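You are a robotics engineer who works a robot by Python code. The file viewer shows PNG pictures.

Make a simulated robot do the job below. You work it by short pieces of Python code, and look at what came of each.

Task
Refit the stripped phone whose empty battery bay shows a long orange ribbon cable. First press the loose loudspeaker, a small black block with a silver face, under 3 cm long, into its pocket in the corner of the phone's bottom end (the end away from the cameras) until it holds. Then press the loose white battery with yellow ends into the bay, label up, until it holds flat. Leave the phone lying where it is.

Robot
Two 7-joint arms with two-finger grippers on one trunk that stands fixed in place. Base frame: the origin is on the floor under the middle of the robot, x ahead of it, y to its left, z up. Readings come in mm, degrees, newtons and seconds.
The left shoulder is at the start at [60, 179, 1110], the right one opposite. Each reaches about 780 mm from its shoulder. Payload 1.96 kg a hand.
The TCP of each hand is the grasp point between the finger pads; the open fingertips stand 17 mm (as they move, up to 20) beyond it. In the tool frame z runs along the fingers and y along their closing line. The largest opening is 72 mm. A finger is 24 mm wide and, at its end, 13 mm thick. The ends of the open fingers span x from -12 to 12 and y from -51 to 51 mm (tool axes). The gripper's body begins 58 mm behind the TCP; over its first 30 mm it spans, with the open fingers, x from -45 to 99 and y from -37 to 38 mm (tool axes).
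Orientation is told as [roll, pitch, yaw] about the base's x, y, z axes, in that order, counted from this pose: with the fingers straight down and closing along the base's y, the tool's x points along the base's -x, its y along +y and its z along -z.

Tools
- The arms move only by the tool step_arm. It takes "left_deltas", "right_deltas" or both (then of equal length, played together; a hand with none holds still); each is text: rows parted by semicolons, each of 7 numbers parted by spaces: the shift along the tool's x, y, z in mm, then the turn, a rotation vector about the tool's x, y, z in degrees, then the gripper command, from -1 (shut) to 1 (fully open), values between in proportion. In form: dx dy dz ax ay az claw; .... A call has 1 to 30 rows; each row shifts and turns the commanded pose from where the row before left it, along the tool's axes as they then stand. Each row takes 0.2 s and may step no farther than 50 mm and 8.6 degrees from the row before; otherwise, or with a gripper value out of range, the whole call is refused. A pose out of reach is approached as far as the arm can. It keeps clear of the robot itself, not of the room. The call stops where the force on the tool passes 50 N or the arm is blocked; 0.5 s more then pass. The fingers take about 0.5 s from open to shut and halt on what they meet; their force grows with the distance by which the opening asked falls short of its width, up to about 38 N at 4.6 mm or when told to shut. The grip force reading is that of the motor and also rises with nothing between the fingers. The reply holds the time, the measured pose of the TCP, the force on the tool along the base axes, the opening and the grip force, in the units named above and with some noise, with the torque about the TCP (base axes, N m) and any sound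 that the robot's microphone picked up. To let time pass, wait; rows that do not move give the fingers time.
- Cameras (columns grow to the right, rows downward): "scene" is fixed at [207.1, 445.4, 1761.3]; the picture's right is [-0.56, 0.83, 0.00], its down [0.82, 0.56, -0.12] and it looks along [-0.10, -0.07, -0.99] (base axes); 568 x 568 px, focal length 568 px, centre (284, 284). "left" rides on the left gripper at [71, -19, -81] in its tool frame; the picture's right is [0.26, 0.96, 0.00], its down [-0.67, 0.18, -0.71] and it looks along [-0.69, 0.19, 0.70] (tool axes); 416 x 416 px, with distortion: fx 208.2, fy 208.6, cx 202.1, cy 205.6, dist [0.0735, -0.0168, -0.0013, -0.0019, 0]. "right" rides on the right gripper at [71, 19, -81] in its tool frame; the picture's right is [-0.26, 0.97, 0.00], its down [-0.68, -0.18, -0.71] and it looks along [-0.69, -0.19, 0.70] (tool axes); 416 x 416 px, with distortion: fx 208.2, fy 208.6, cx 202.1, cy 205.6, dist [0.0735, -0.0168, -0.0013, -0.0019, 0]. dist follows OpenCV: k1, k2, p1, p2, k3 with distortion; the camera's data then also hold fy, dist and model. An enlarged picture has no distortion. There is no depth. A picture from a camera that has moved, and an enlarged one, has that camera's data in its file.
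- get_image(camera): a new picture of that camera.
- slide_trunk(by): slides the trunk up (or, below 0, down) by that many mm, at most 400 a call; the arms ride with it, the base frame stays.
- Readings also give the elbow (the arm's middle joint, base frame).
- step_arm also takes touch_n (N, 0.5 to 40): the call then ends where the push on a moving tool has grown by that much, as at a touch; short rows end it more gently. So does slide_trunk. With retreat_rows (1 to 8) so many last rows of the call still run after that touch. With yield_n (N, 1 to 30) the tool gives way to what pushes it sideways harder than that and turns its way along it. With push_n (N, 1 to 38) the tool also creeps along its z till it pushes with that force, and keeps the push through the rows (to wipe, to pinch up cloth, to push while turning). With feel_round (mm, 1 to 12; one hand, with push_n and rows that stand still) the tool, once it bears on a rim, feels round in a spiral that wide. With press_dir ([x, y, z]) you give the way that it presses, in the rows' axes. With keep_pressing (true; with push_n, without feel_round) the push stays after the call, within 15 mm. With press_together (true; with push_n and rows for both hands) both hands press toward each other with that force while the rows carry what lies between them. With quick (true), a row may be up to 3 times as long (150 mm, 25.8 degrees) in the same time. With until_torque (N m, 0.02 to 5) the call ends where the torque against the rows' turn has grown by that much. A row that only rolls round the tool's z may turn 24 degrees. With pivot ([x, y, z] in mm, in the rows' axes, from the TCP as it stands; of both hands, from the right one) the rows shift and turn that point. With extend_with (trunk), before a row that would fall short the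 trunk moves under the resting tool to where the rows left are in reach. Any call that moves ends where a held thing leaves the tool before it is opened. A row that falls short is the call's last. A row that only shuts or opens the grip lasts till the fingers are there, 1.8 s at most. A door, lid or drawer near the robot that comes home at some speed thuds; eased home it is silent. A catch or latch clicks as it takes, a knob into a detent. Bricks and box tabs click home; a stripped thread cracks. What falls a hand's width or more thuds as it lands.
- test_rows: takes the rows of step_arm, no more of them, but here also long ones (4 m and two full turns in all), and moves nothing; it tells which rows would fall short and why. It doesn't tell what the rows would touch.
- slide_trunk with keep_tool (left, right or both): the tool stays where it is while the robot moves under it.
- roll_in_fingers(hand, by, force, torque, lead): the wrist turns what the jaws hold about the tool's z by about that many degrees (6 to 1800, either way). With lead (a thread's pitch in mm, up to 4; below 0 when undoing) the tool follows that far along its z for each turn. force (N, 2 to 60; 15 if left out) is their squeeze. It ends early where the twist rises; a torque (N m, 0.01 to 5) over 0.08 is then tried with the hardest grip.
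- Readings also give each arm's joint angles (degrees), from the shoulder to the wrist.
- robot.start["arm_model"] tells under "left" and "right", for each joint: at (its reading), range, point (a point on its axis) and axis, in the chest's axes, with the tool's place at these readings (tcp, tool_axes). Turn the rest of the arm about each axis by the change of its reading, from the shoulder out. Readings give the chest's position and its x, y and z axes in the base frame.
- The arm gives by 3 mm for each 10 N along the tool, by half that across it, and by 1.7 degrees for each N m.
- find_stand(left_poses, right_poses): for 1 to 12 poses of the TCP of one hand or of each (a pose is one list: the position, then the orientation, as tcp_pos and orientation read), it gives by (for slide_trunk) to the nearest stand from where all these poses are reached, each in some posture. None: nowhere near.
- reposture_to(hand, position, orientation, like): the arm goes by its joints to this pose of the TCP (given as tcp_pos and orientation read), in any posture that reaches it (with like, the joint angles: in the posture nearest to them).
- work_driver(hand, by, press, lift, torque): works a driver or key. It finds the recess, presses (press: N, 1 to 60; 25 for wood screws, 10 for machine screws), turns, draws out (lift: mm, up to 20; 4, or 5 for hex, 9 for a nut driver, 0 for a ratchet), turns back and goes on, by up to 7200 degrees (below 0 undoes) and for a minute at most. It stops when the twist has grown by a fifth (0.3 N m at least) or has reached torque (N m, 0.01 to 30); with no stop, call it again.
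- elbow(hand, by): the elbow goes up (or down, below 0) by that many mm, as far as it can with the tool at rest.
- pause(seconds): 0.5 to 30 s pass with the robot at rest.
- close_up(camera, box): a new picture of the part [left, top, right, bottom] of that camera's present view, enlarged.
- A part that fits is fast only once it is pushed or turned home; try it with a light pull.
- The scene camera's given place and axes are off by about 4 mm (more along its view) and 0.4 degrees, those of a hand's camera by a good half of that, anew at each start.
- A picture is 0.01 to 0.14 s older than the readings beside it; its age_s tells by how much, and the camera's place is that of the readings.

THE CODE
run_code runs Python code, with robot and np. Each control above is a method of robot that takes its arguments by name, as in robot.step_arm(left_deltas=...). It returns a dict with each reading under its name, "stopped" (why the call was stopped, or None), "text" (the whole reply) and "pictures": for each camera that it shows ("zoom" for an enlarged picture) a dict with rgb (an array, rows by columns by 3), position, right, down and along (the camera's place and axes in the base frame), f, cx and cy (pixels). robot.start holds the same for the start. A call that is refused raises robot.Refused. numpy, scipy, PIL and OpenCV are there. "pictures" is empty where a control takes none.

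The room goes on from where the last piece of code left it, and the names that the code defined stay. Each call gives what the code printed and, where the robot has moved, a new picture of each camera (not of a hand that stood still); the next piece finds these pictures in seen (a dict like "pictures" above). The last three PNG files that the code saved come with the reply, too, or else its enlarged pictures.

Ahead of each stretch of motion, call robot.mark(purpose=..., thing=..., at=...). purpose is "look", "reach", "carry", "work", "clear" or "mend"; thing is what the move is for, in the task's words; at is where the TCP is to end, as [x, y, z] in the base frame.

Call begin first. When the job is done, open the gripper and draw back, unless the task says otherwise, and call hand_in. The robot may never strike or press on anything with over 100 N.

Request:
begin()

```text
The code runs in /workdir/runs/start0.
t: 0.0
left_tcp_pos: [170.5, 509.3, 922.8]
left_orientation: [-0.1, 0.0, 0.1]
left_force: [0.0, -0.1, 0.1]
left_moment: [0.04, 0.03, 0.01]
left_width: 72.0
left_grip_force: 0.1
left_joint angles: [62.9, 22.9, -9.4, 121.6, 6.2, 35.9, -76.6]
left_elbow: [117.3, 301.5, 1345.5]
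right_tcp_pos: [399.0, 56.8, 982.0]
right_orientation: [0.0, 0.0, 0.0]
right_force: [0.1, -0.4, 1.2]
right_moment: [0.02, 0.0, -0.04]
right_width: 72.3
right_grip_force: 0.1
right_joint angles: [-28.2, 25.1, 7.6, 104.0, -4.2, 51.2, 37.7]
right_elbow: [187.8, -104.3, 1341.2]
trunk travel left (down, up): [-655.0, 335.0]
chest position: [0.8, 2.0, 1109.9]
chest axes: [[1.0, 0.0004, -0.001], [-0.0004, 1.0, -0.0016], [0.001, 0.0016, 1.0]]
at 0 s; pictures: scene, right, left
```

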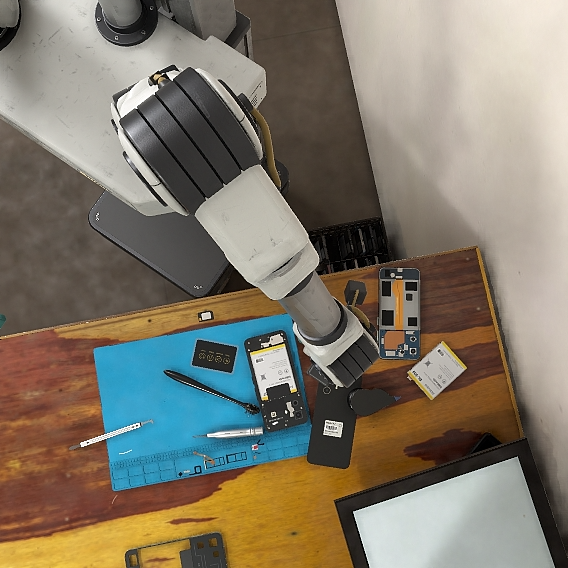

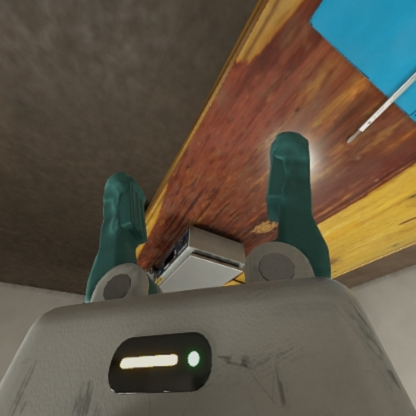

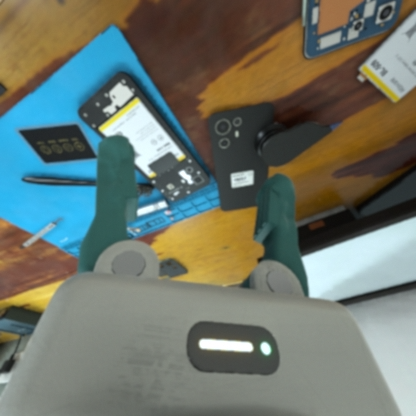

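```python
from PIL import Image
import pprint
print(robot.start.keys())
for k,p in robot.start['pictures'].items():
    print(k,{a:b for a,b in p.items() if a!='rgb'})
pprint.pprint(robot.start['arm_model'])
Z={}
for n,b in dict(ph=[350,260,460,370],bat=[390,320,485,415],spk=[160,270,255,365]).items():
    r=robot.close_up(camera='scene',box=b)
    Z[n]=r['pictures']['zoom']
    print({a:b for a,b in Z[n].items() if a!='rgb'},Z[n]['rgb'].shape)
```

```text
dict_keys(['stopped', 'text', 't', 'left_tcp_pos', 'left_orientation', 'left_force', 'left_moment', 'left_width', 'left_grip_force', 'left_joint angles', 'left_elbow', 'right_tcp_pos', 'right_orientation', 'right_force', 'right_moment', 'right_width', 'right_grip_force', 'right_joint angles', 'right_elbow', 'trunk travel left (down, up)', 'chest position', 'chest axes', 'pictures', 'arm_model'])
scene {'position': array([ 207.1,  445.4, 1761.3]), 'right': array([-0.5608,  0.8279,  0.    ]), 'down': array([ 0.8217,  0.5566, -0.1223]), 'along': array([-0.1012, -0.0686, -0.9925]), 'f': 568.2, 'cx': 284.0, 'cy': 284.0, 'age_s': 0.096}
right {'position': array([ 327.1,   77.7, 1063.9]), 'right': array([ 0.2602,  0.9656, -0.0021]), 'down': array([ 0.6748, -0.1803,  0.7156]), 'along': array([ 0.6905, -0.1875, -0.6986]), 'f': 208.2, 'cx': 202.1, 'cy': 205.6, 'fy': 208.6, 'dist': array([ 0.0735, -0.0168, -0.0013, -0.0019,  0.    ]), 'model': 'radial', 'age_s': 0.112}
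left {'position': array([ 100.5,  490.2, 1002.6]), 'right': array([-2.627e-01,  9.649e-01,  2.000e-04]), 'down': array([0.675 , 0.1836, 0.7146]), 'along': array([ 0.6894,  0.1879, -0.6996]), 'f': 208.2, 'cx': 202.1, 'cy': 205.6, 'fy': 208.6, 'dist': array([ 0.0735, -0.0168, -0.0013, -0.0019,  0.    ]), 'model': 'radial', 'age_s': 0.108}
{'left': {'at': [62.95, 22.86, -9.39, 121.59, 6.18, 35.93, -76.61],
          'axis': [[-0.001, -0.0016, 1.0],
                   [-0.8906, 0.4548, -0.0001],
                   [-0.1758, -0.3445, -0.9222],
                   [-0.9471, 0.3148, 0.0629],
                   [-0.1367, -0.5729, 0.8082],
                   [-0.9728, 0.2315, -0.0005],
                   [-0.0011, -0.0025, 1.0]],
          'point': [[59.0, 177.0, -99.3],
                    [58.9, 176.8, 0.7],
                    [73.2, 204.7, 75.4],
                    [115.7, 300.4, 236.5],
                    [139.4, 383.9, 175.7],
                    [168.5, 505.9, 3.7],
                    [168.6, 506.1, -66.3]],
          'range': [[-129.0, 129.0],
                    [-18.0, 155.0],
                    [-147.0, 147.0],
                    [2.0, 147.0],
                    [-164.0, 164.0],
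                    [-115.0, 55.0],
                    [-172.0, 172.0]],
          'slides': [False, False, False, False, False, False, False],
          'tcp': [168.7, 506.4, -184.3],
          'tool_axes': [[-1.0, 0.0, -0.0011],
                        [0.0, 1.0, 0.0025],
                        [0.0011, 0.0025, -1.0]]},
 'right': {'at': [-28.21, 25.06, 7.64, 104.03, -4.15, 51.17, 37.71],
           'axis': [[0.001, 0.0016, -1.0],
                    [-0.4727, 0.8812, 0.0009],
                    [0.3724, 0.1988, 0.9065],
                    [-0.5747, 0.8164, 0.057],
                    [0.6167, 0.4778, -0.6256],
                    [-0.6121, 0.7908, 0.0006],
                    [0.0012, 0.0016, -1.0]],
           'point': [[59.0, -180.1, -99.8],
                     [58.9, -180.3, 0.2],
                     [89.1, -164.2, 73.6],
                     [184.7, -107.9, 230.4],
                     [265.0, -48.8, 194.6],
                     [396.3, 52.9, 61.5],
                     [396.4, 53.0, -8.5]],
           'range': [[-129.0, 129.0],
                     [-18.0, 155.0],
                     [-147.0, 147.0],
                     [2.0, 147.0],
                     [-164.0, 164.0],
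                     [-115.0, 55.0],
                     [-172.0, 172.0]],
           'slides': [False, False, False, False, False, False, False],
           'tcp': [396.5, 53.2, -126.5],
           'tool_axes': [[-1.0, -0.0004, -0.0012],
                         [-0.0004, 1.0, 0.0016],
                         [0.0012, 0.0016, -1.0]]}}
{'position': array([ 207.1,  445.4, 1761.3]), 'right': array([-0.5608,  0.8279,  0.    ]), 'down': array([ 0.8217,  0.5566, -0.1223]), 'along': array([-0.1012, -0.0686, -0.9925]), 'f': 2933.9, 'cx': -340.8, 'cy': 123.9, 'age_s': 0.096} (568, 568, 3)
{'position': array([ 207.1,  445.4, 1761.3]), 'right': array([-0.5608,  0.8279,  0.    ]), 'down': array([ 0.8217,  0.5566, -0.1223]), 'along': array([-0.1012, -0.0686, -0.9925]), 'f': 3397.1, 'cx': -633.8, 'cy': -215.2, 'age_s': 0.096} (568, 568, 3)
{'position': array([ 207.1,  445.4, 1761.3]), 'right': array([-0.5608,  0.8279,  0.    ]), 'down': array([ 0.8217,  0.5566, -0.1223]), 'along': array([-0.1012, -0.0686, -0.9925]), 'f': 3397.1, 'cx': 741.4, 'cy': 83.7, 'age_s': 0.096} (568, 568, 3)
at 0 s; pictures: 002_zoom.png, 003_zoom.png, 004_zoom.png
```

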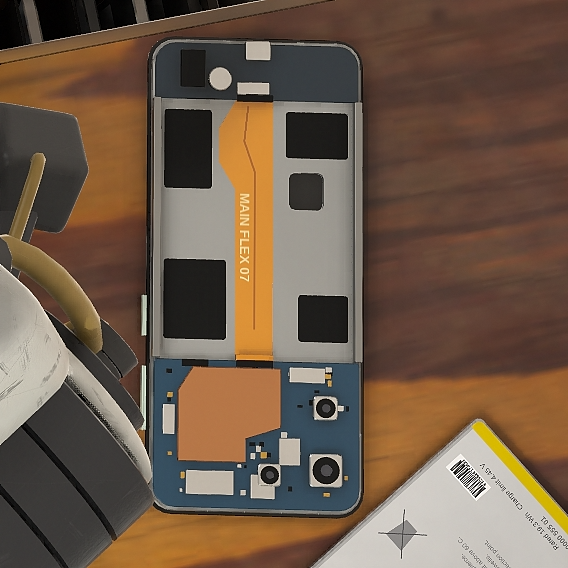

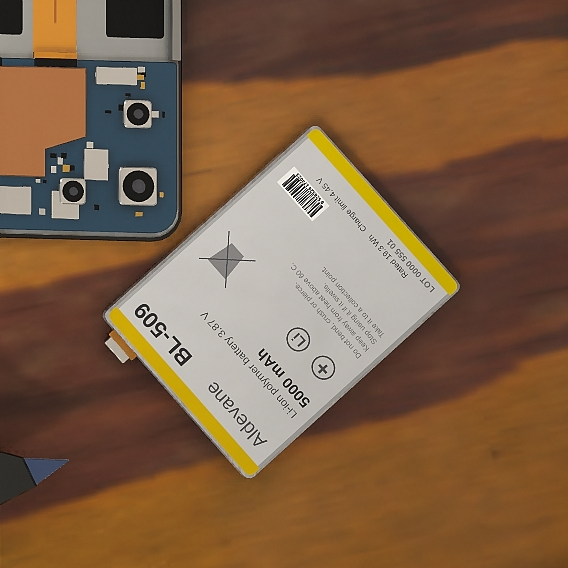

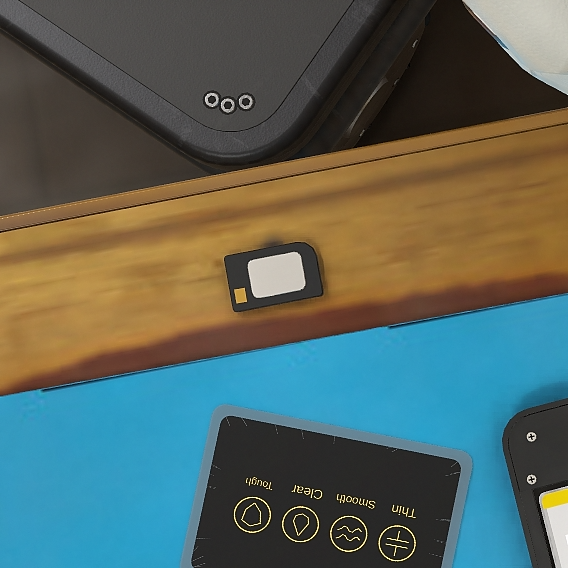

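```python
def zoom(cam,b,name=None):
    p=robot.close_up(camera=cam,box=b)['pictures']['zoom']
    if name: Z[name]=p
    return p
zoom('scene',[376,260,426,310],'ph_bot')
zoom('left',[290,0,416,126],'l0')
zoom('scene',[190,300,222,332],'spk2')
```

```text
at 0 s; pictures: 005_zoom.png, 006_zoom.png, 007_zoom.png
```

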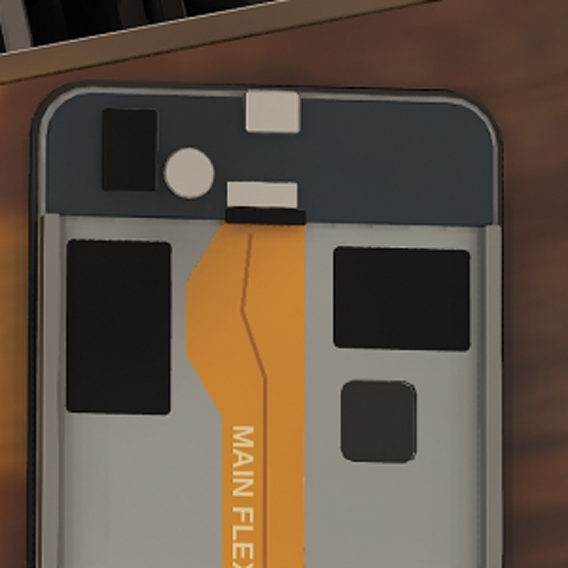

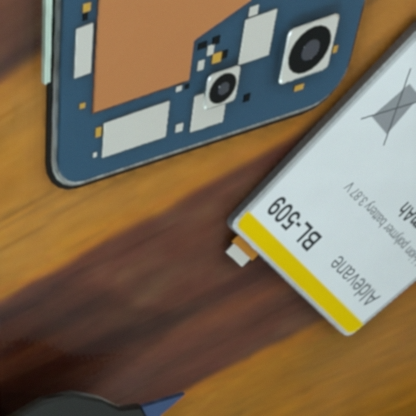

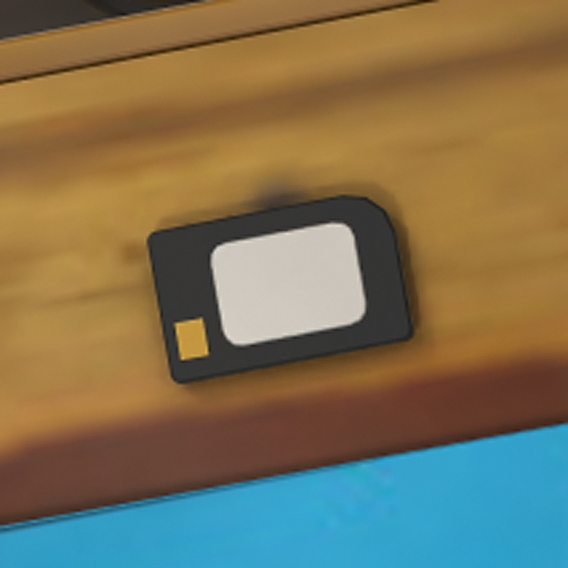

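```python
import cv2
from scipy.spatial.transform import Rotation as Rot
np.set_printoptions(precision=2,suppress=True)
def ray(p,u,v):
    if 'dist' in p and p.get('dist') is not None:
        K=np.array([[p['f'],0,p['cx']],[0,p['fy'],p['cy']],[0,0,1]])
        x,y=cv2.undistortPoints(np.array([[[u,v]]],float),K,np.array(p['dist']))[0,0]
    else:
        x=(u-p['cx'])/p['f'];y=(v-p['cy'])/p.get('fy',p['f'])
    d=np.array(p['along'])+x*np.array(p['right'])+y*np.array(p['down'])
    return np.array(p['position'],float),d/np.linalg.norm(d)
def onz(p,u,v,z):
    o,d=ray(p,u,v);return o+d*(z-o[2])/d[2]
def tri(*obs):
    A=np.zeros((3,3));b=np.zeros(3);R=[]
    for p,u,v in obs:
        o,d=ray(p,u,v);M=np.eye(3)-np.outer(d,d);A+=M;b+=M@o;R.append((o,M))
    X=np.linalg.solve(A,b)
    return X,[round(float(np.linalg.norm(M@(X-o))),2) for o,M in R]
def proj(p,X):
    d=np.array(X,float)-p['position']
    z=d@p['along'];return np.array([p['cx']+p['f']*(d@p['right'])/z,p['cy']+p.get('fy',p['f'])*(d@p['down'])/z]).T
print('bigcam',tri((Z['ph'],325.5,470),(Z['l0'],310,49)))
print('smallcam',tri((Z['ph'],269,475),(Z['l0'],223,87)))
print('bat star',tri((Z['bat'],227,259),(Z['l0'],396,106)))
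print('bat conn',tri((Z['bat'],118,350),(Z['l0'],238,255)))
print('bat corner',tri((Z['bat'],250,477),(Z['l0'],351,334)))
im=Z['ph_bot']['rgb'][70:250,20:520].astype(float)
im=np.clip((im-35)*5,0,255).astype(np.uint8)
Image.fromarray(im).resize((1000,360),Image.BICUBIC).save('a.png')
```

```text
bigcam (array([ 81.43, 623.62, 790.86]), [1.19, 1.19])
smallcam (array([ 92.73, 608.87, 792.62]), [0.51, 0.51])
bat star (array([ 83.69, 657.39, 782.74]), [1.24, 1.24])
bat conn (array([121.52, 645.76, 781.83]), [0.1, 0.1])
bat corner (array([130.37, 696.61, 778.76]), [0.21, 0.21])
at 0 s; pictures: a.png
```

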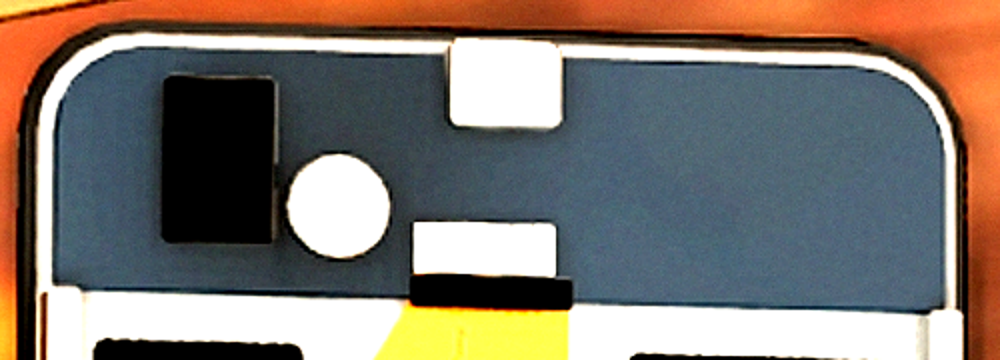

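```python
def show(n,p,pts,z):
    P=np.array([onz(p,u,v,z) for u,v in pts]);print(n);print(P)
    for i in range(len(P)):
        d=P[(i+1)%len(P)]-P[i];print('  len %.1f ang %.1f'%(np.linalg.norm(d),np.degrees(np.arctan2(d[1],d[0]))))
    print(' mean',P.mean(0));return P
S=show('spk',Z['spk2'],[(147,234),(387,189),(414,337),(174,384)],781)
B=show('bat',Z['bat'],[(314,124),(462,287),(251,480),(102,316)],782)
Bay=show('bay',Z['ph'],[(160,99),(355,103),(355,362),(160,358)],785)
Ph=show('phone',Z['ph'],[(148,38),(363,42),(364,519),(149,513)],785)
Pk=show('pocket',Z['ph_bot'],[(305,98),(494,103),(494,225),(305,221)],784)
sc=robot.start['pictures']['scene']
for n,uv in dict(tabcorner=(479,246),tabedge=(0,333),wall=(520,430),mon=(336,500),mon2=(527,438),blk=(375,402)).items(): print(n,onz(sc,*uv,777))
zoom('scene',[270,200,568,498],'wide')
```

```text
spk
[[232.62 282.02 781.  ]
 [214.1  300.69 781.  ]
 [225.56 312.27 781.  ]
 [244.22 293.76 781.  ]]
  len 26.3 ang 134.8
  len 16.3 ang 45.3
  len 26.3 ang -44.8
  len 16.5 ang -134.7
 mean [229.12 297.18 781.  ]
bat
[[ 35.92 657.85 782.  ]
 [ 51.45 717.45 782.  ]
 [130.96 696.53 782.  ]
 [115.93 636.84 782.  ]]
  len 61.6 ang 75.4
  len 82.2 ang -14.7
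  len 61.6 ang -104.1
  len 82.7 ang 165.3
 mean [ 83.57 677.17 782.  ]
bay
[[  6.32 512.35 785.  ]
 [-29.24 567.27 785.  ]
 [ 43.95 613.81 785.  ]
 [ 79.14 559.5  785.  ]]
  len 65.4 ang 122.9
  len 86.7 ang 32.5
  len 64.7 ang -57.1
  len 86.7 ang -147.1
 mean [ 25.04 563.23 785.  ]
phone
[[ -8.8  497.76 785.  ]
 [-48.22 558.38 785.  ]
 [ 85.89 643.99 785.  ]
 [124.01 584.22 785.  ]]
  len 72.3 ang 123.0
  len 159.1 ang 32.6
  len 70.9 ang -57.5
  len 158.5 ang -146.9
 mean [ 38.22 571.09 785.  ]
pocket
[[-30.74 533.84 784.  ]
 [-46.31 558.21 784.  ]
 [-30.41 568.31 784.  ]
 [-14.74 544.09 784.  ]]
  len 28.9 ang 122.6
  len 18.8 ang 32.4
  len 28.8 ang -57.1
  len 19.0 ang -147.4
 mean [-30.55 551.11 784.  ]
tabcorner [-141.51  623.7   777.  ]
tabedge [452.39  19.11 777.  ]
wall [ 88.87 847.5  777.  ]
mon [358.53 652.64 777.  ]
mon2 [ 93.54 864.13 777.  ]
blk [187.4  619.06 777.  ]
at 0 s; pictures: 008_zoom.png
```

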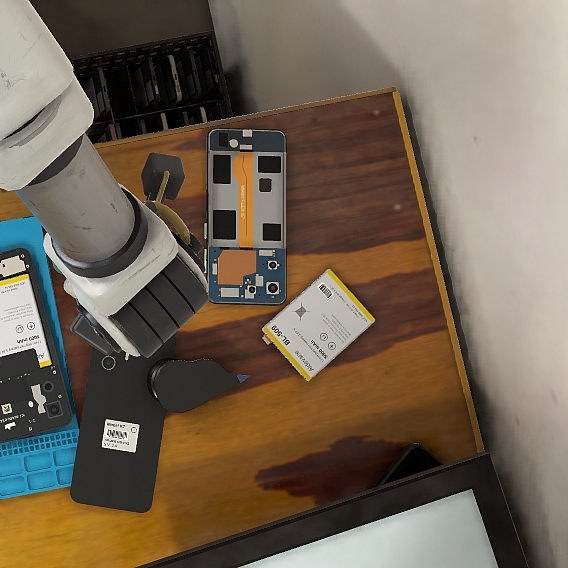

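```python
def avgzoom(cam,b,n=8,name=None):
    acc=0
    for i in range(n):
        p=robot.close_up(camera=cam,box=b)['pictures']['zoom'];acc=acc+p['rgb'].astype(float)
    p=dict(p);p['avg']=acc/n;p['rgb']=np.clip(acc/n+.5,0,255).astype(np.uint8)
    if name:Z[name]=p
    return p
p=avgzoom('scene',[394,260,426,292],12,'pk0')
im=np.clip((p['avg']-30)*4,0,255).astype(np.uint8)
Image.fromarray(np.hstack([im,p['rgb']])).save('a.png')
p=avgzoom('left',[70,120,200,250],3,'fl');q=avgzoom('left',[210,160,340,290],3,'fr')
Image.fromarray(np.clip(np.hstack([p['avg'],q['avg']])*1.6,0,255).astype(np.uint8)).save('b.png')
p=avgzoom('right',[60,160,190,290],3,'rfl');q=avgzoom('right',[230,120,360,250],3,'rfr')
Image.fromarray(np.clip(np.hstack([p['avg'],q['avg']])*1.6,0,255).astype(np.uint8)).save('c.png')
```

```text
at 0 s; pictures: a.png, b.png, c.png
```

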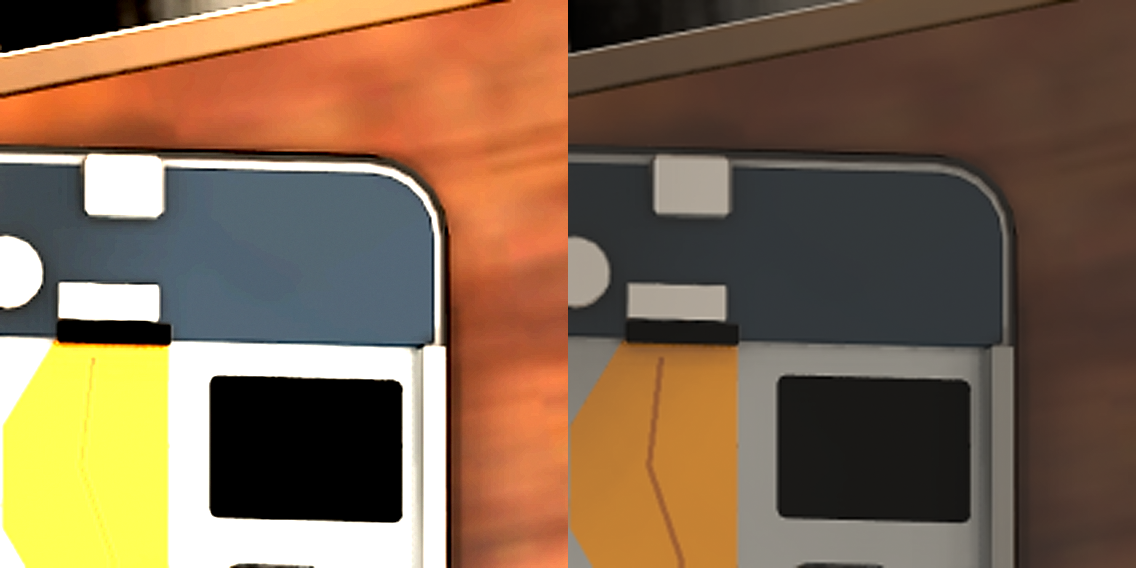

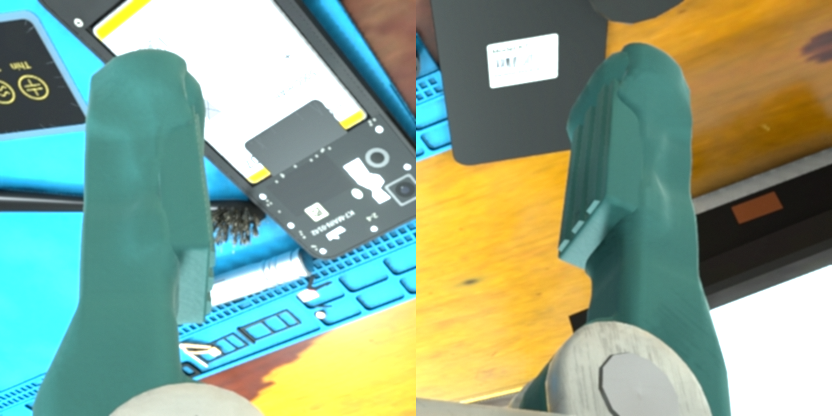

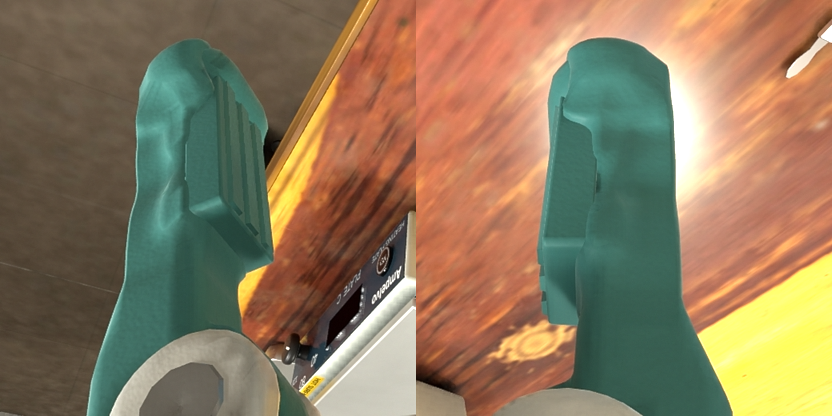

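```python
R0=np.diag([-1.,1,-1])
def Rof(o): return Rot.from_euler('xyz',o,degrees=True).as_matrix()@R0
def totool(p,pos,ori):
    R=Rof(ori);q=dict(p)
    q['position']=R.T@(np.array(p['position'])-np.array(pos))
    for k in('right','down','along'): q[k]=R.T@np.array(p[k])
    return q
def onplane(p,u,v,ax,val):
    o,d=ray(p,u,v);return o+d*(val-o[ax])/d[ax]
st=robot.start
q=totool(Z['rfl'],st['right_tcp_pos'],st['right_orientation']);print(q['position'])
for uv in [(218,76),(219,195),(273,260),(264,142),(205,42),(228,55),(250,92),(267,128)]: print(uv,onplane(q,*uv,1,-36.1))
q=totool(Z['fr'],st['left_tcp_pos'],st['left_orientation']);print(q['position'])
for uv in [(614,80),(606,200),(559,258),(571,148),(628,45),(608,58),(567,130)]: print(uv,onplane(q,uv[0]-416,uv[1],1,36))
for yaw,yaw2 in[(45,32.6),(-45,-57.4),(135,122.6)]:
    print(yaw,robot.find_stand(left_poses=[[229,297,797,0,0,yaw],[-31,551,803,0,0,yaw2],[83.6,677,797,0,0,-14.7],[25,563,803,0,0,32.5]])['text'])
```

```text
[ 71.9  20.9 -81.9]
(218, 76) [ 11.55 -36.1    6.04]
(219, 195) [  2.16 -36.1  -12.58]
(273, 260) [-17.14 -36.1  -12.08]
(264, 142) [ -5.48 -36.1    6.61]
(205, 42) [ 17.04 -36.1    8.43]
(228, 55) [ 11.08 -36.1   12.34]
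(250, 92) [  2.55 -36.1   11.91]
(267, 128) [ -5.23 -36.1   10.12]
[ 70.03 -19.12 -79.77]
(614, 80) [ 9.08 36.    7.45]
(606, 200) [ -1.85  36.   -10.  ]
(559, 258) [-19.29  36.    -9.5 ]
(571, 148) [-7.47 36.    7.01]
(628, 45) [14.89 36.    9.7 ]
(608, 58) [ 9.51 36.   12.87]
(567, 130) [-7.26 36.   11.58]
45 by: 0.0
-45 by: 0.0
135 by: 0.0
at 0 s; pictures: scene
```

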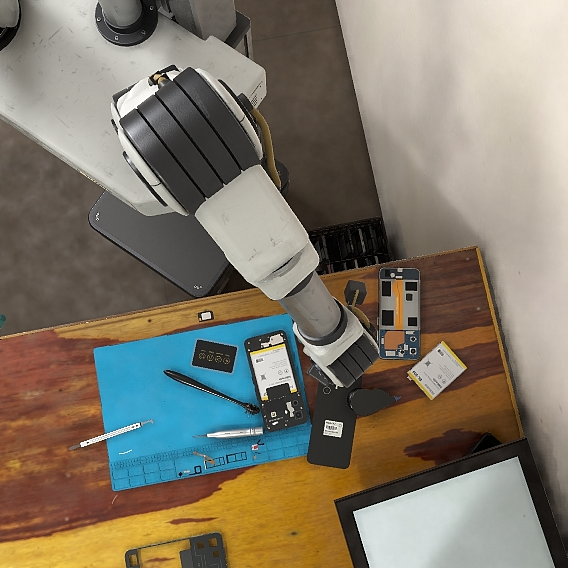

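```python
LOG=[]
cur=dict(pos=np.array(st['left_tcp_pos'],float),ori=np.array(st['left_orientation'],float),g=1.0)
def fmt(rows): return '; '.join(' '.join('%.3f'%x for x in r) for r in rows)
def rows_from(poses,p0=None,o0=None):
    p=cur['pos'] if p0 is None else np.array(p0,float);R=Rof(cur['ori'] if o0 is None else o0);rows=[]
    for P,O,g in poses:
        R2=Rof(O);d=R.T@(np.array(P)-p);rv=Rot.from_matrix(R.T@R2).as_rotvec(degrees=True)
        rows.append([*d,*rv,g]);p=np.array(P,float);R=R2
    return rows
def path(P,O,g,n,via=(),gdone=0.7):
    C=[cur['pos']]+[np.array(v,float) for v in via]+[np.array(P,float)];out=[]
    for i in range(1,n+1):
        t=i/n;s=0.5*t+0.5*(0.5-0.5*np.cos(np.pi*t)) if n<4 else 0.2*t+0.8*(0.5-0.5*np.cos(np.pi*t))
        Q=C
        while len(Q)>1: Q=[(1-s)*a+s*b for a,b in zip(Q,Q[1:])]
        out.append((Q[0],cur['ori']+(np.array(O,float)-cur['ori'])*s,g))
    return out
def upd(r,g=None,quiet=False):
    cur['pos']=np.array(r['left_tcp_pos'],float);cur['ori']=np.array(r['left_orientation'],float)
    if g is not None: cur['g']=g
    LOG.append(r)
    if not quiet: print('\n'.join(l for l in r['text'].split('\n') if not l.startswith(('right_','chest axes','trunk tr'))))
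    return r
def go(poses,**kw):
    return upd(robot.step_arm(left_deltas=fmt(rows_from(poses)),**kw),poses[-1][2])
G=lambda w:w/36-1
t=rows_from([([229,297,845],[0,0,-45],0),([229,297,797],[0,0,-45],0),([229,297,845],[0,0,-45],0),([-31,551,845],[0,0,-57.4],0),([-31,551,800],[0,0,-57.4],0),([83,677,850],[0,0,-14.7],0),([83,677,795],[0,0,-14.7],0),([25,563,803],[0,0,32.5],0)])
print(robot.test_rows(left_deltas=fmt(t))['text'])
print('nozzle',tri((Z['bat'],68,460),(Z['l0'],184,393)))
zoom('left',[230,90,350,210],'l1')
```

```text
left hand would fall short: row 1, 3, 4 (row 1: joint 4 at its end (1 is at the shoulder); short by 57.0 mm and 12.0 degrees; another posture of the arm reaches the last pose; with extend_with the robot looks for a place from which the rows are in reach)
nozzle (array([155.25, 648.33, 795.07]), [0.9, 0.9])
at 0 s; pictures: scene, 038_zoom.png
```

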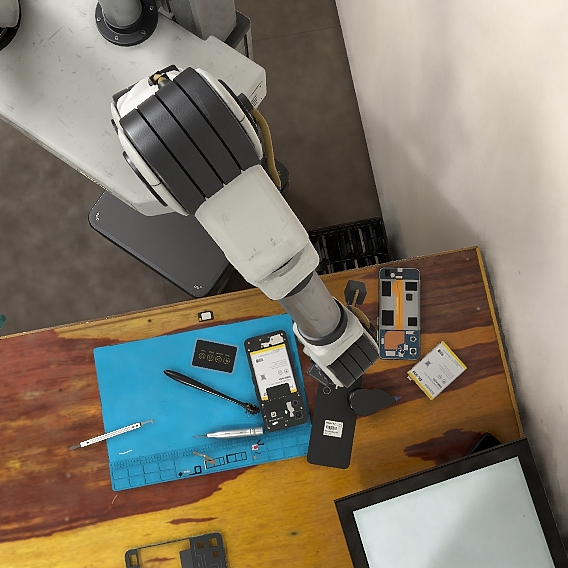

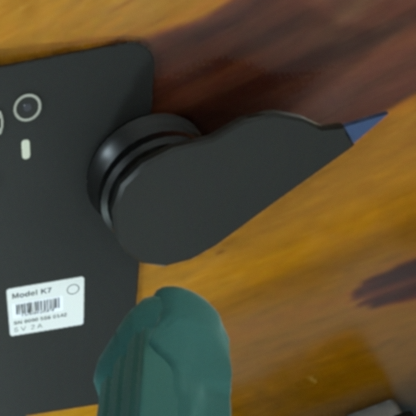

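```python
from scipy.optimize import least_squares
AM=st['arm_model']['left']
def fk(q,chest=np.array([0.8,2,1109.9]),cax=np.eye(3)):
    R=np.eye(3);t=np.zeros(3);pts=[]
    for i in range(7):
        a=np.array(AM['axis'][i]);a=a/np.linalg.norm(a);p=np.array(AM['point'][i]);pts.append(R@p+t)
        Ri=Rot.from_rotvec(a*np.radians(q[i]-AM['at'][i])).as_matrix()
        t=t+R@(p-Ri@p);R=R@Ri
    C=np.array(cax).T
    return C@(R@np.array(AM['tcp'])+t)+chest,C@R@np.array(AM['tool_axes']).T,[C@p+chest for p in pts]
def ik(P,O,dz,q0):
    lo,hi=np.array(AM['range']).T
    def f(q):
        p,R,_=fk(q);return np.r_[p+[0,0,dz]-P,3*Rot.from_matrix(R.T@Rof(O)).as_rotvec(degrees=True),0.01*(q[2]-q0[2])]
    s=least_squares(f,q0,bounds=(lo,hi));return s.x,np.linalg.norm(s.fun[:6])
PS=[([229,297,845],[0,0,-45]),([229,297,797],[0,0,-45]),([229,297,845],[0,0,-45]),([100,430,850],[0,0,-51]),([-31,551,845],[0,0,-57.4]),([-31,551,800],[0,0,-57.4]),([83,677,850],[0,0,-14.7]),([83,677,795],[0,0,-14.7]),([25,563,803],[0,0,32.5])]
for dz in (0,60,120,180):
    print('dz',dz)
    for P,O in [PS[i] for i in (0,1,4,7)]: print('  ',*ik(np.array(P),O,dz,np.array(AM['at'])))
    t=rows_from([(np.array(P)-[0,0,dz],O,0) for P,O in PS])
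    print(robot.test_rows(left_deltas=fmt(t))['text'])
```

```text
dz 0
   [ -36.92   63.68  -63.9   147.     93.36   55.   -149.2 ] 10.318819909503615
   [ 23.99  39.34  -9.39 145.66 -53.03  -7.49 -23.48] 2.3135705312627687e-12
   [  95.39   41.54   -9.39  110.48   12.71   29.04 -171.01] 1.004163609250727e-12
   [  81.33   66.46   -9.39   71.28   12.51   43.33 -108.98] 2.4317974933324127e-13
left hand would fall short: row 1, 3, 4 (row 1: joint 4 at its end (1 is at the shoulder); short by 57.0 mm and 12.0 degrees; another posture of the arm reaches the last pose; with extend_with the robot looks for a place from which the rows are in reach)
dz 60
   [ 23.71  42.76  -9.39 144.25 -44.62  -9.14 -31.39] 1.2081707256118808e-13
   [ 22.53  55.7   -9.39 137.73 -31.38 -15.1  -42.37] 3.6886737496390473e-13
   [  97.66   52.18   -6.75  106.16   13.81   22.52 -172.  ] 0.0001743170186970723
   [  81.72   76.99   -9.39   63.44   14.04   40.69 -109.3 ] 3.925188510369335e-13
every row is in reach
dz 120
   [ 22.22  58.75  -9.39 135.89 -30.02 -16.29 -43.12] 2.758464365209088e-13
   [ 21.    70.28  -9.39 127.82 -27.15 -19.8  -43.44] 1.3639711245348387e-13
   [  99.45   63.43   -4.71   99.43   13.67   17.77 -172.  ] 0.00026358772158597665
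   [  82.56   89.61   -9.39   50.74   14.43   40.65 -108.38] 7.465492444980229e-14
every row is in reach
dz 180
   [ 20.71  73.02  -9.39 125.62 -26.81 -20.37 -43.13] 3.494687125994507e-12
   [ 19.68  83.53  -9.39 116.15 -26.35 -21.57 -41.02] 9.097190685918769e-12
   [ 100.34   75.21   -3.76   90.19   13.76   15.12 -172.  ] 0.0002918646935147753
   [  85.19  110.57   -9.39   21.15   11.67   48.72 -104.34] 2.571185049528679e-12
every row is in reach
at 0 s; pictures: scene
```

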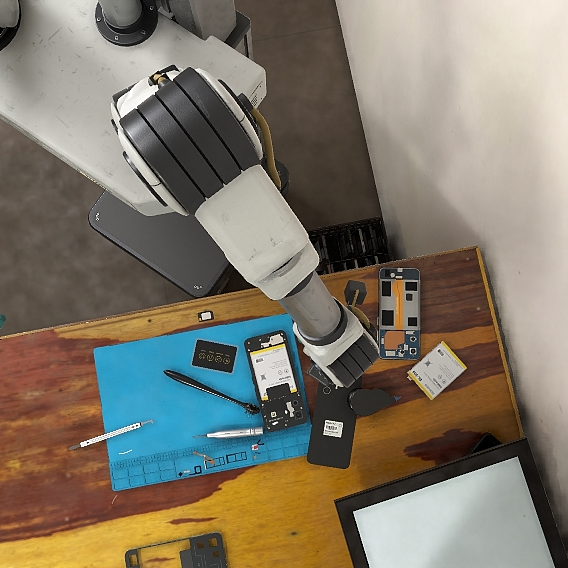

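```python
robot.mark(purpose='reach',thing='loudspeaker',at=[229,297,797])
upd(robot.slide_trunk(by=90))
avgzoom('left',[250,0,380,130],3,'l2');Z['l2']['r']=LOG[-1]
pz=path([229,297,838],[0,0,-45],G(27),11,via=[[222,325,920]])
print(robot.test_rows(left_deltas=fmt(rows_from(pz)))['text'])
r=go(pz)
avgzoom('left',[130,70,270,210],3,'s1');Z['s1']['r']=r
Image.fromarray(np.hstack([Z['l2']['rgb'],Z['s1']['rgb']])).save('a.png')
```

```text
t: 1.7
left_tcp_pos: [171.2, 511.1, 1012.2]
left_orientation: [-0.2, 0.1, 0.1]
left_force: [0.4, -0.5, -0.3]
left_moment: [-0.02, 0.05, 0.01]
left_width: 72.0
left_grip_force: 0.1
left_joint angles: [62.9, 22.9, -9.3, 121.6, 6.1, 35.9, -76.4]
left_elbow: [119.8, 302.8, 1433.7]
chest position: [1.4, 2.7, 1198.8]
every row is in reach
t: 4.9
left_tcp_pos: [226.7, 294.7, 838.2]
left_orientation: [0.4, 0.2, -45.3]
left_force: [0.3, -0.5, -0.1]
left_moment: [-0.01, -0.01, -0.03]
left_width: 27.1
left_grip_force: 0.0
left_joint angles: [33.8, 51.4, -0.6, 140.8, -0.7, -12.7, -78.7]
left_elbow: [249.1, 310.2, 1341.8]
left joints allow a turn about the tool's z of: [180.0, -360.0]
chest position: [2.3, 1.2, 1199.9]
at 5 s; pictures: scene, right, left, a.png
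```

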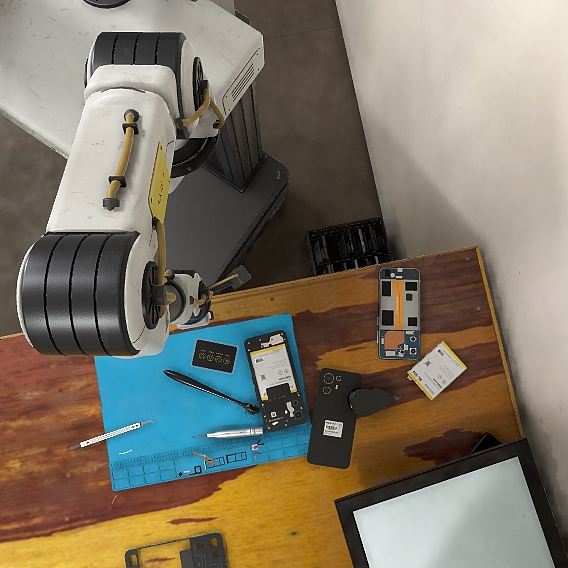

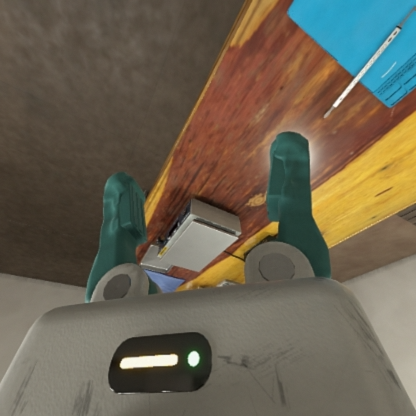

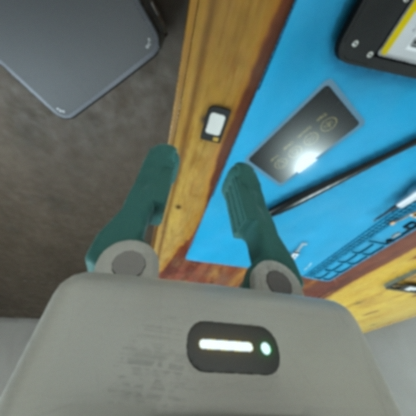

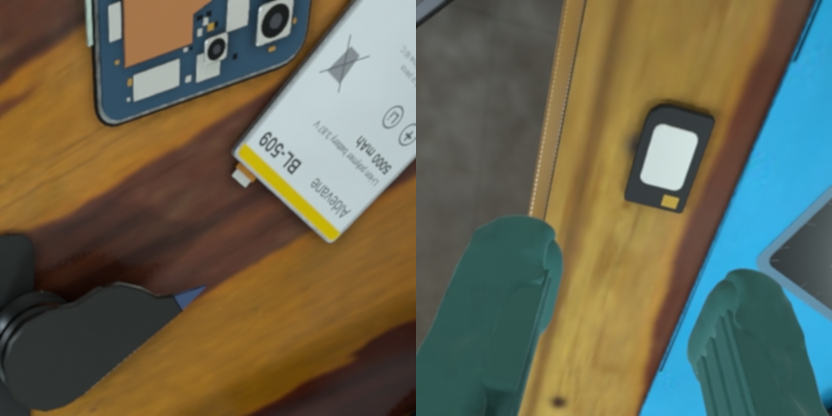

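```python
r=robot.close_up(camera='left',box=[180,90,250,160]);print(r['text']);print(r.keys())
for i in range(5):
    p=robot.close_up(camera='left',box=[180,90,250,160])['pictures']['zoom'];print(p['position'],np.array(p['along'])*100)
p=avgzoom('left',[180,90,250,160],6,'s1b')
def big(p,name='a.png',box=None,s=2,gain=1.0,gamma=1.0,grid=0):
    im=p['avg'] if 'avg' in p else p['rgb'].astype(float)
    if box: im=im[box[1]:box[3],box[0]:box[2]]
    im=np.clip(255*(im/255)**gamma*gain,0,255).astype(np.uint8)
    Image.fromarray(im).resize((im.shape[1]*s,im.shape[0]*s),Image.BICUBIC).save(name)
big(p,gamma=.7)
```

```text
5.98 times; it has an f, cx and cy of its own
dict_keys(['stopped', 'text', '5.98 times; it has an f, cx and cy of its own', 'pictures'])
[163.3 330.9 918.2] [ 62.12 -35.02 -70.11]
[163.3 330.9 918.2] [ 62.12 -35.02 -70.11]
[163.3 330.9 918.2] [ 62.12 -35.02 -70.11]
[163.3 330.9 918.2] [ 62.12 -35.02 -70.11]
[163.3 330.9 918.2] [ 62.12 -35.02 -70.11]
at 5 s; pictures: a.png
```

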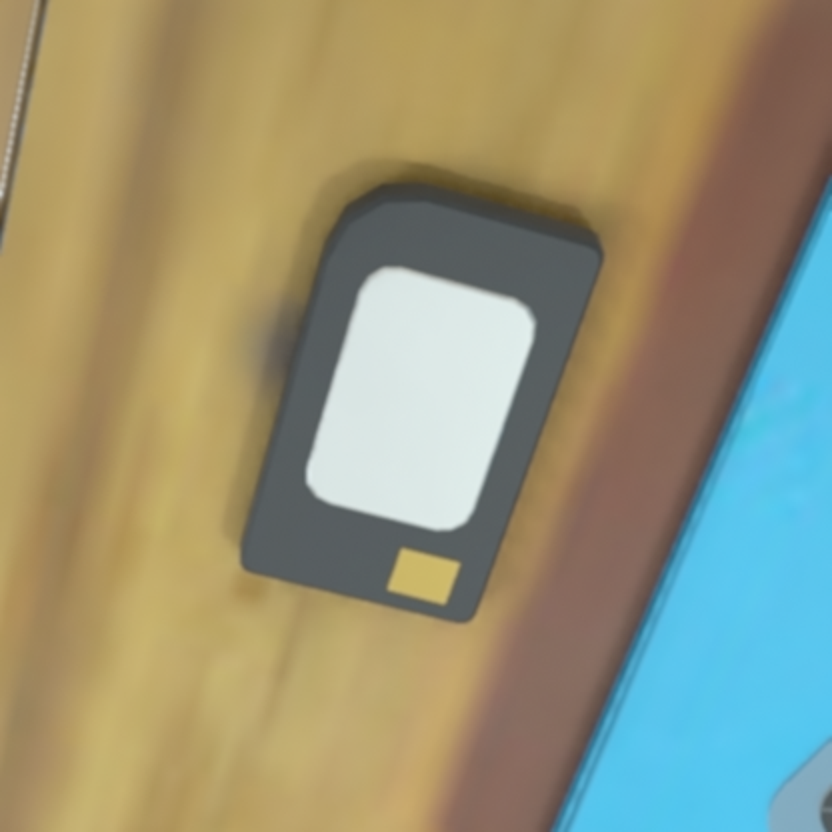

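```python
p=Z['s1b']
print(tri((p,212,288),(Z['spk2'],191.5,339)), tri((p,210,200),(Z['spk2'],288,284)))
for z in (776,779,782):
    show('spk z%d'%z,p,[(174,93),(302.5,124.5),(236,313),(119.5,283.5)],z)
a=onz(p,260,113.5,779);o,d=ray(p,262,104.5)
n=np.array([-.707,.707,0]);print('bottom edge',o+d*((a-o)@n)/(d@n))
r=LOG[-1]
pf=avgzoom('left',[130,130,280,280],4,'f27');big(pf,gamma=.7)
q=totool(pf,r['left_tcp_pos'],r['left_orientation']);print(q['position'],q['along'],q['right'])
for rr in [st]+LOG:
    if 'left' in rr['pictures']:
        qq=totool(rr['pictures']['left'],rr['left_tcp_pos'],rr['left_orientation']);print(qq['position'],qq['along']*100,qq['right']*100)
for i in range(4):
    rr=robot.get_image(camera='left');print(rr['text'][:200],rr['pictures']['left']['position'])
```

```text
(array([240.16, 295.34, 764.64]), [5.32, 5.32]) (array([228.95, 300.88, 766.09]), [5.33, 5.33])
spk z776
[[211.76 310.01 776.  ]
 [222.01 320.86 776.  ]
 [239.05 304.01 776.  ]
 [228.24 293.4  776.  ]]
  len 14.9 ang 46.6
  len 24.0 ang -44.7
  len 15.1 ang -135.5
  len 23.4 ang 134.8
 mean [225.27 307.07 776.  ]
spk z779
[[210.74 310.46 779.  ]
 [220.77 321.07 779.  ]
 [237.45 304.58 779.  ]
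 [226.87 294.2  779.  ]]
  len 14.6 ang 46.6
  len 23.5 ang -44.7
  len 14.8 ang -135.5
  len 22.9 ang 134.8
 mean [223.96 307.58 779.  ]
spk z782
[[209.72 310.9  782.  ]
 [219.53 321.28 782.  ]
 [235.85 305.15 782.  ]
 [225.5  294.99 782.  ]]
  len 14.3 ang 46.6
  len 22.9 ang -44.7
  len 14.5 ang -135.5
  len 22.4 ang 134.8
 mean [222.65 308.08 782.  ]
bottom edge [217.7  317.88 776.15]
[ 70.6  -19.04 -79.89] [-0.69  0.19  0.7 ] [ 0.26  0.96 -0.  ]
[ 70.03 -19.12 -79.77] [-68.97  18.79  69.93] [26.1  96.54 -0.19]
taken [163.3 330.9 918.2]
taken [163.3 330.9 918.2]
taken [163.3 330.9 918.2]
taken [163.3 330.9 918.2]
at 5 s; pictures: a.png
```

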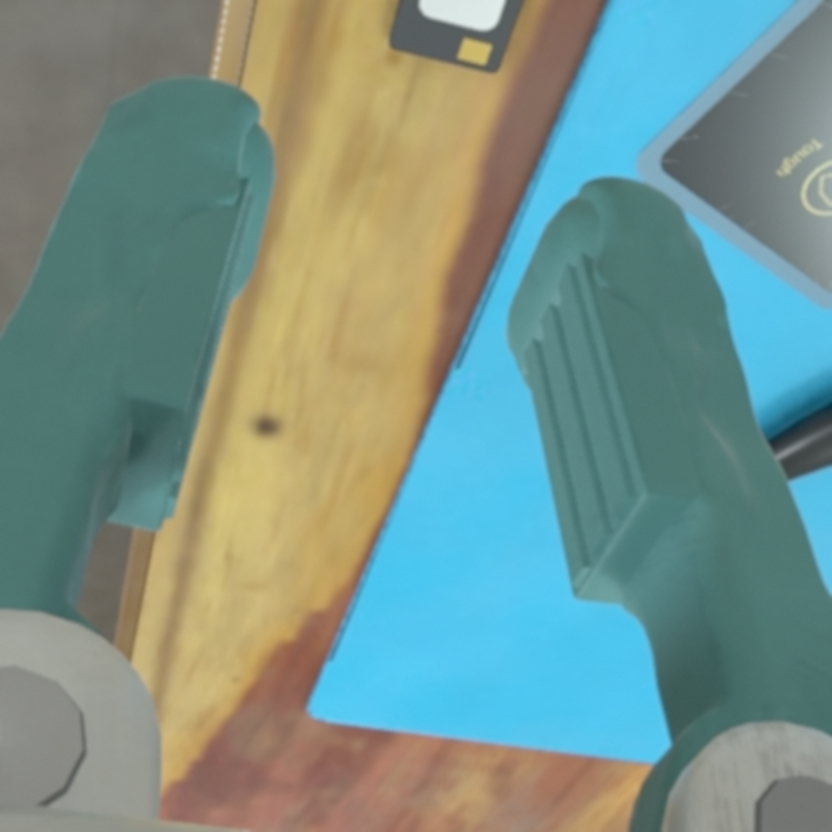

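```python
print('star',tri((Z['l2'],345,64),(Z['l0'],396,106)))
print('conn',tri((Z['l2'],241,178),(Z['l0'],238,255)))
print('cam',tri((Z['l2'],276,19),(Z['l0'],310,49)))
for z in (750,760,770,780):
    print(z,[round(np.linalg.norm(onz(Z[k],*a,z)-onz(Z[k],*b,z)),2) for k,a,b in [('bat',(227,259),(250,477)),('l0',(396,106),(351,334)),('l2',(345,64),(331,241))]])
p=avgzoom('left',[240,70,370,200],4,'card_l')
q=avgzoom('scene',[166,300,261,395],4,'card_s')
Image.fromarray(p['rgb']).resize((832,832)).save('a.png');Image.fromarray(q['rgb']).save('b.png')
p=avgzoom('left',[150,0,416,266],4,'tab_l');Image.fromarray(p['rgb']).resize((832,832)).save('c.png')
```

```text
star (array([ 82.58, 676.11, 757.67]), [0.58, 0.58])
conn (array([122.88, 659.89, 761.85]), [0.66, 0.66])
cam (array([ 79.46, 640.39, 763.7 ]), [0.87, 0.87])
750 [np.float64(63.36), np.float64(66.1), np.float64(64.31)]
760 [np.float64(62.73), np.float64(63.49), np.float64(62.43)]
770 [np.float64(62.11), np.float64(60.87), np.float64(60.55)]
780 [np.float64(61.48), np.float64(58.25), np.float64(58.67)]
at 5 s; pictures: a.png, b.png, c.png
```

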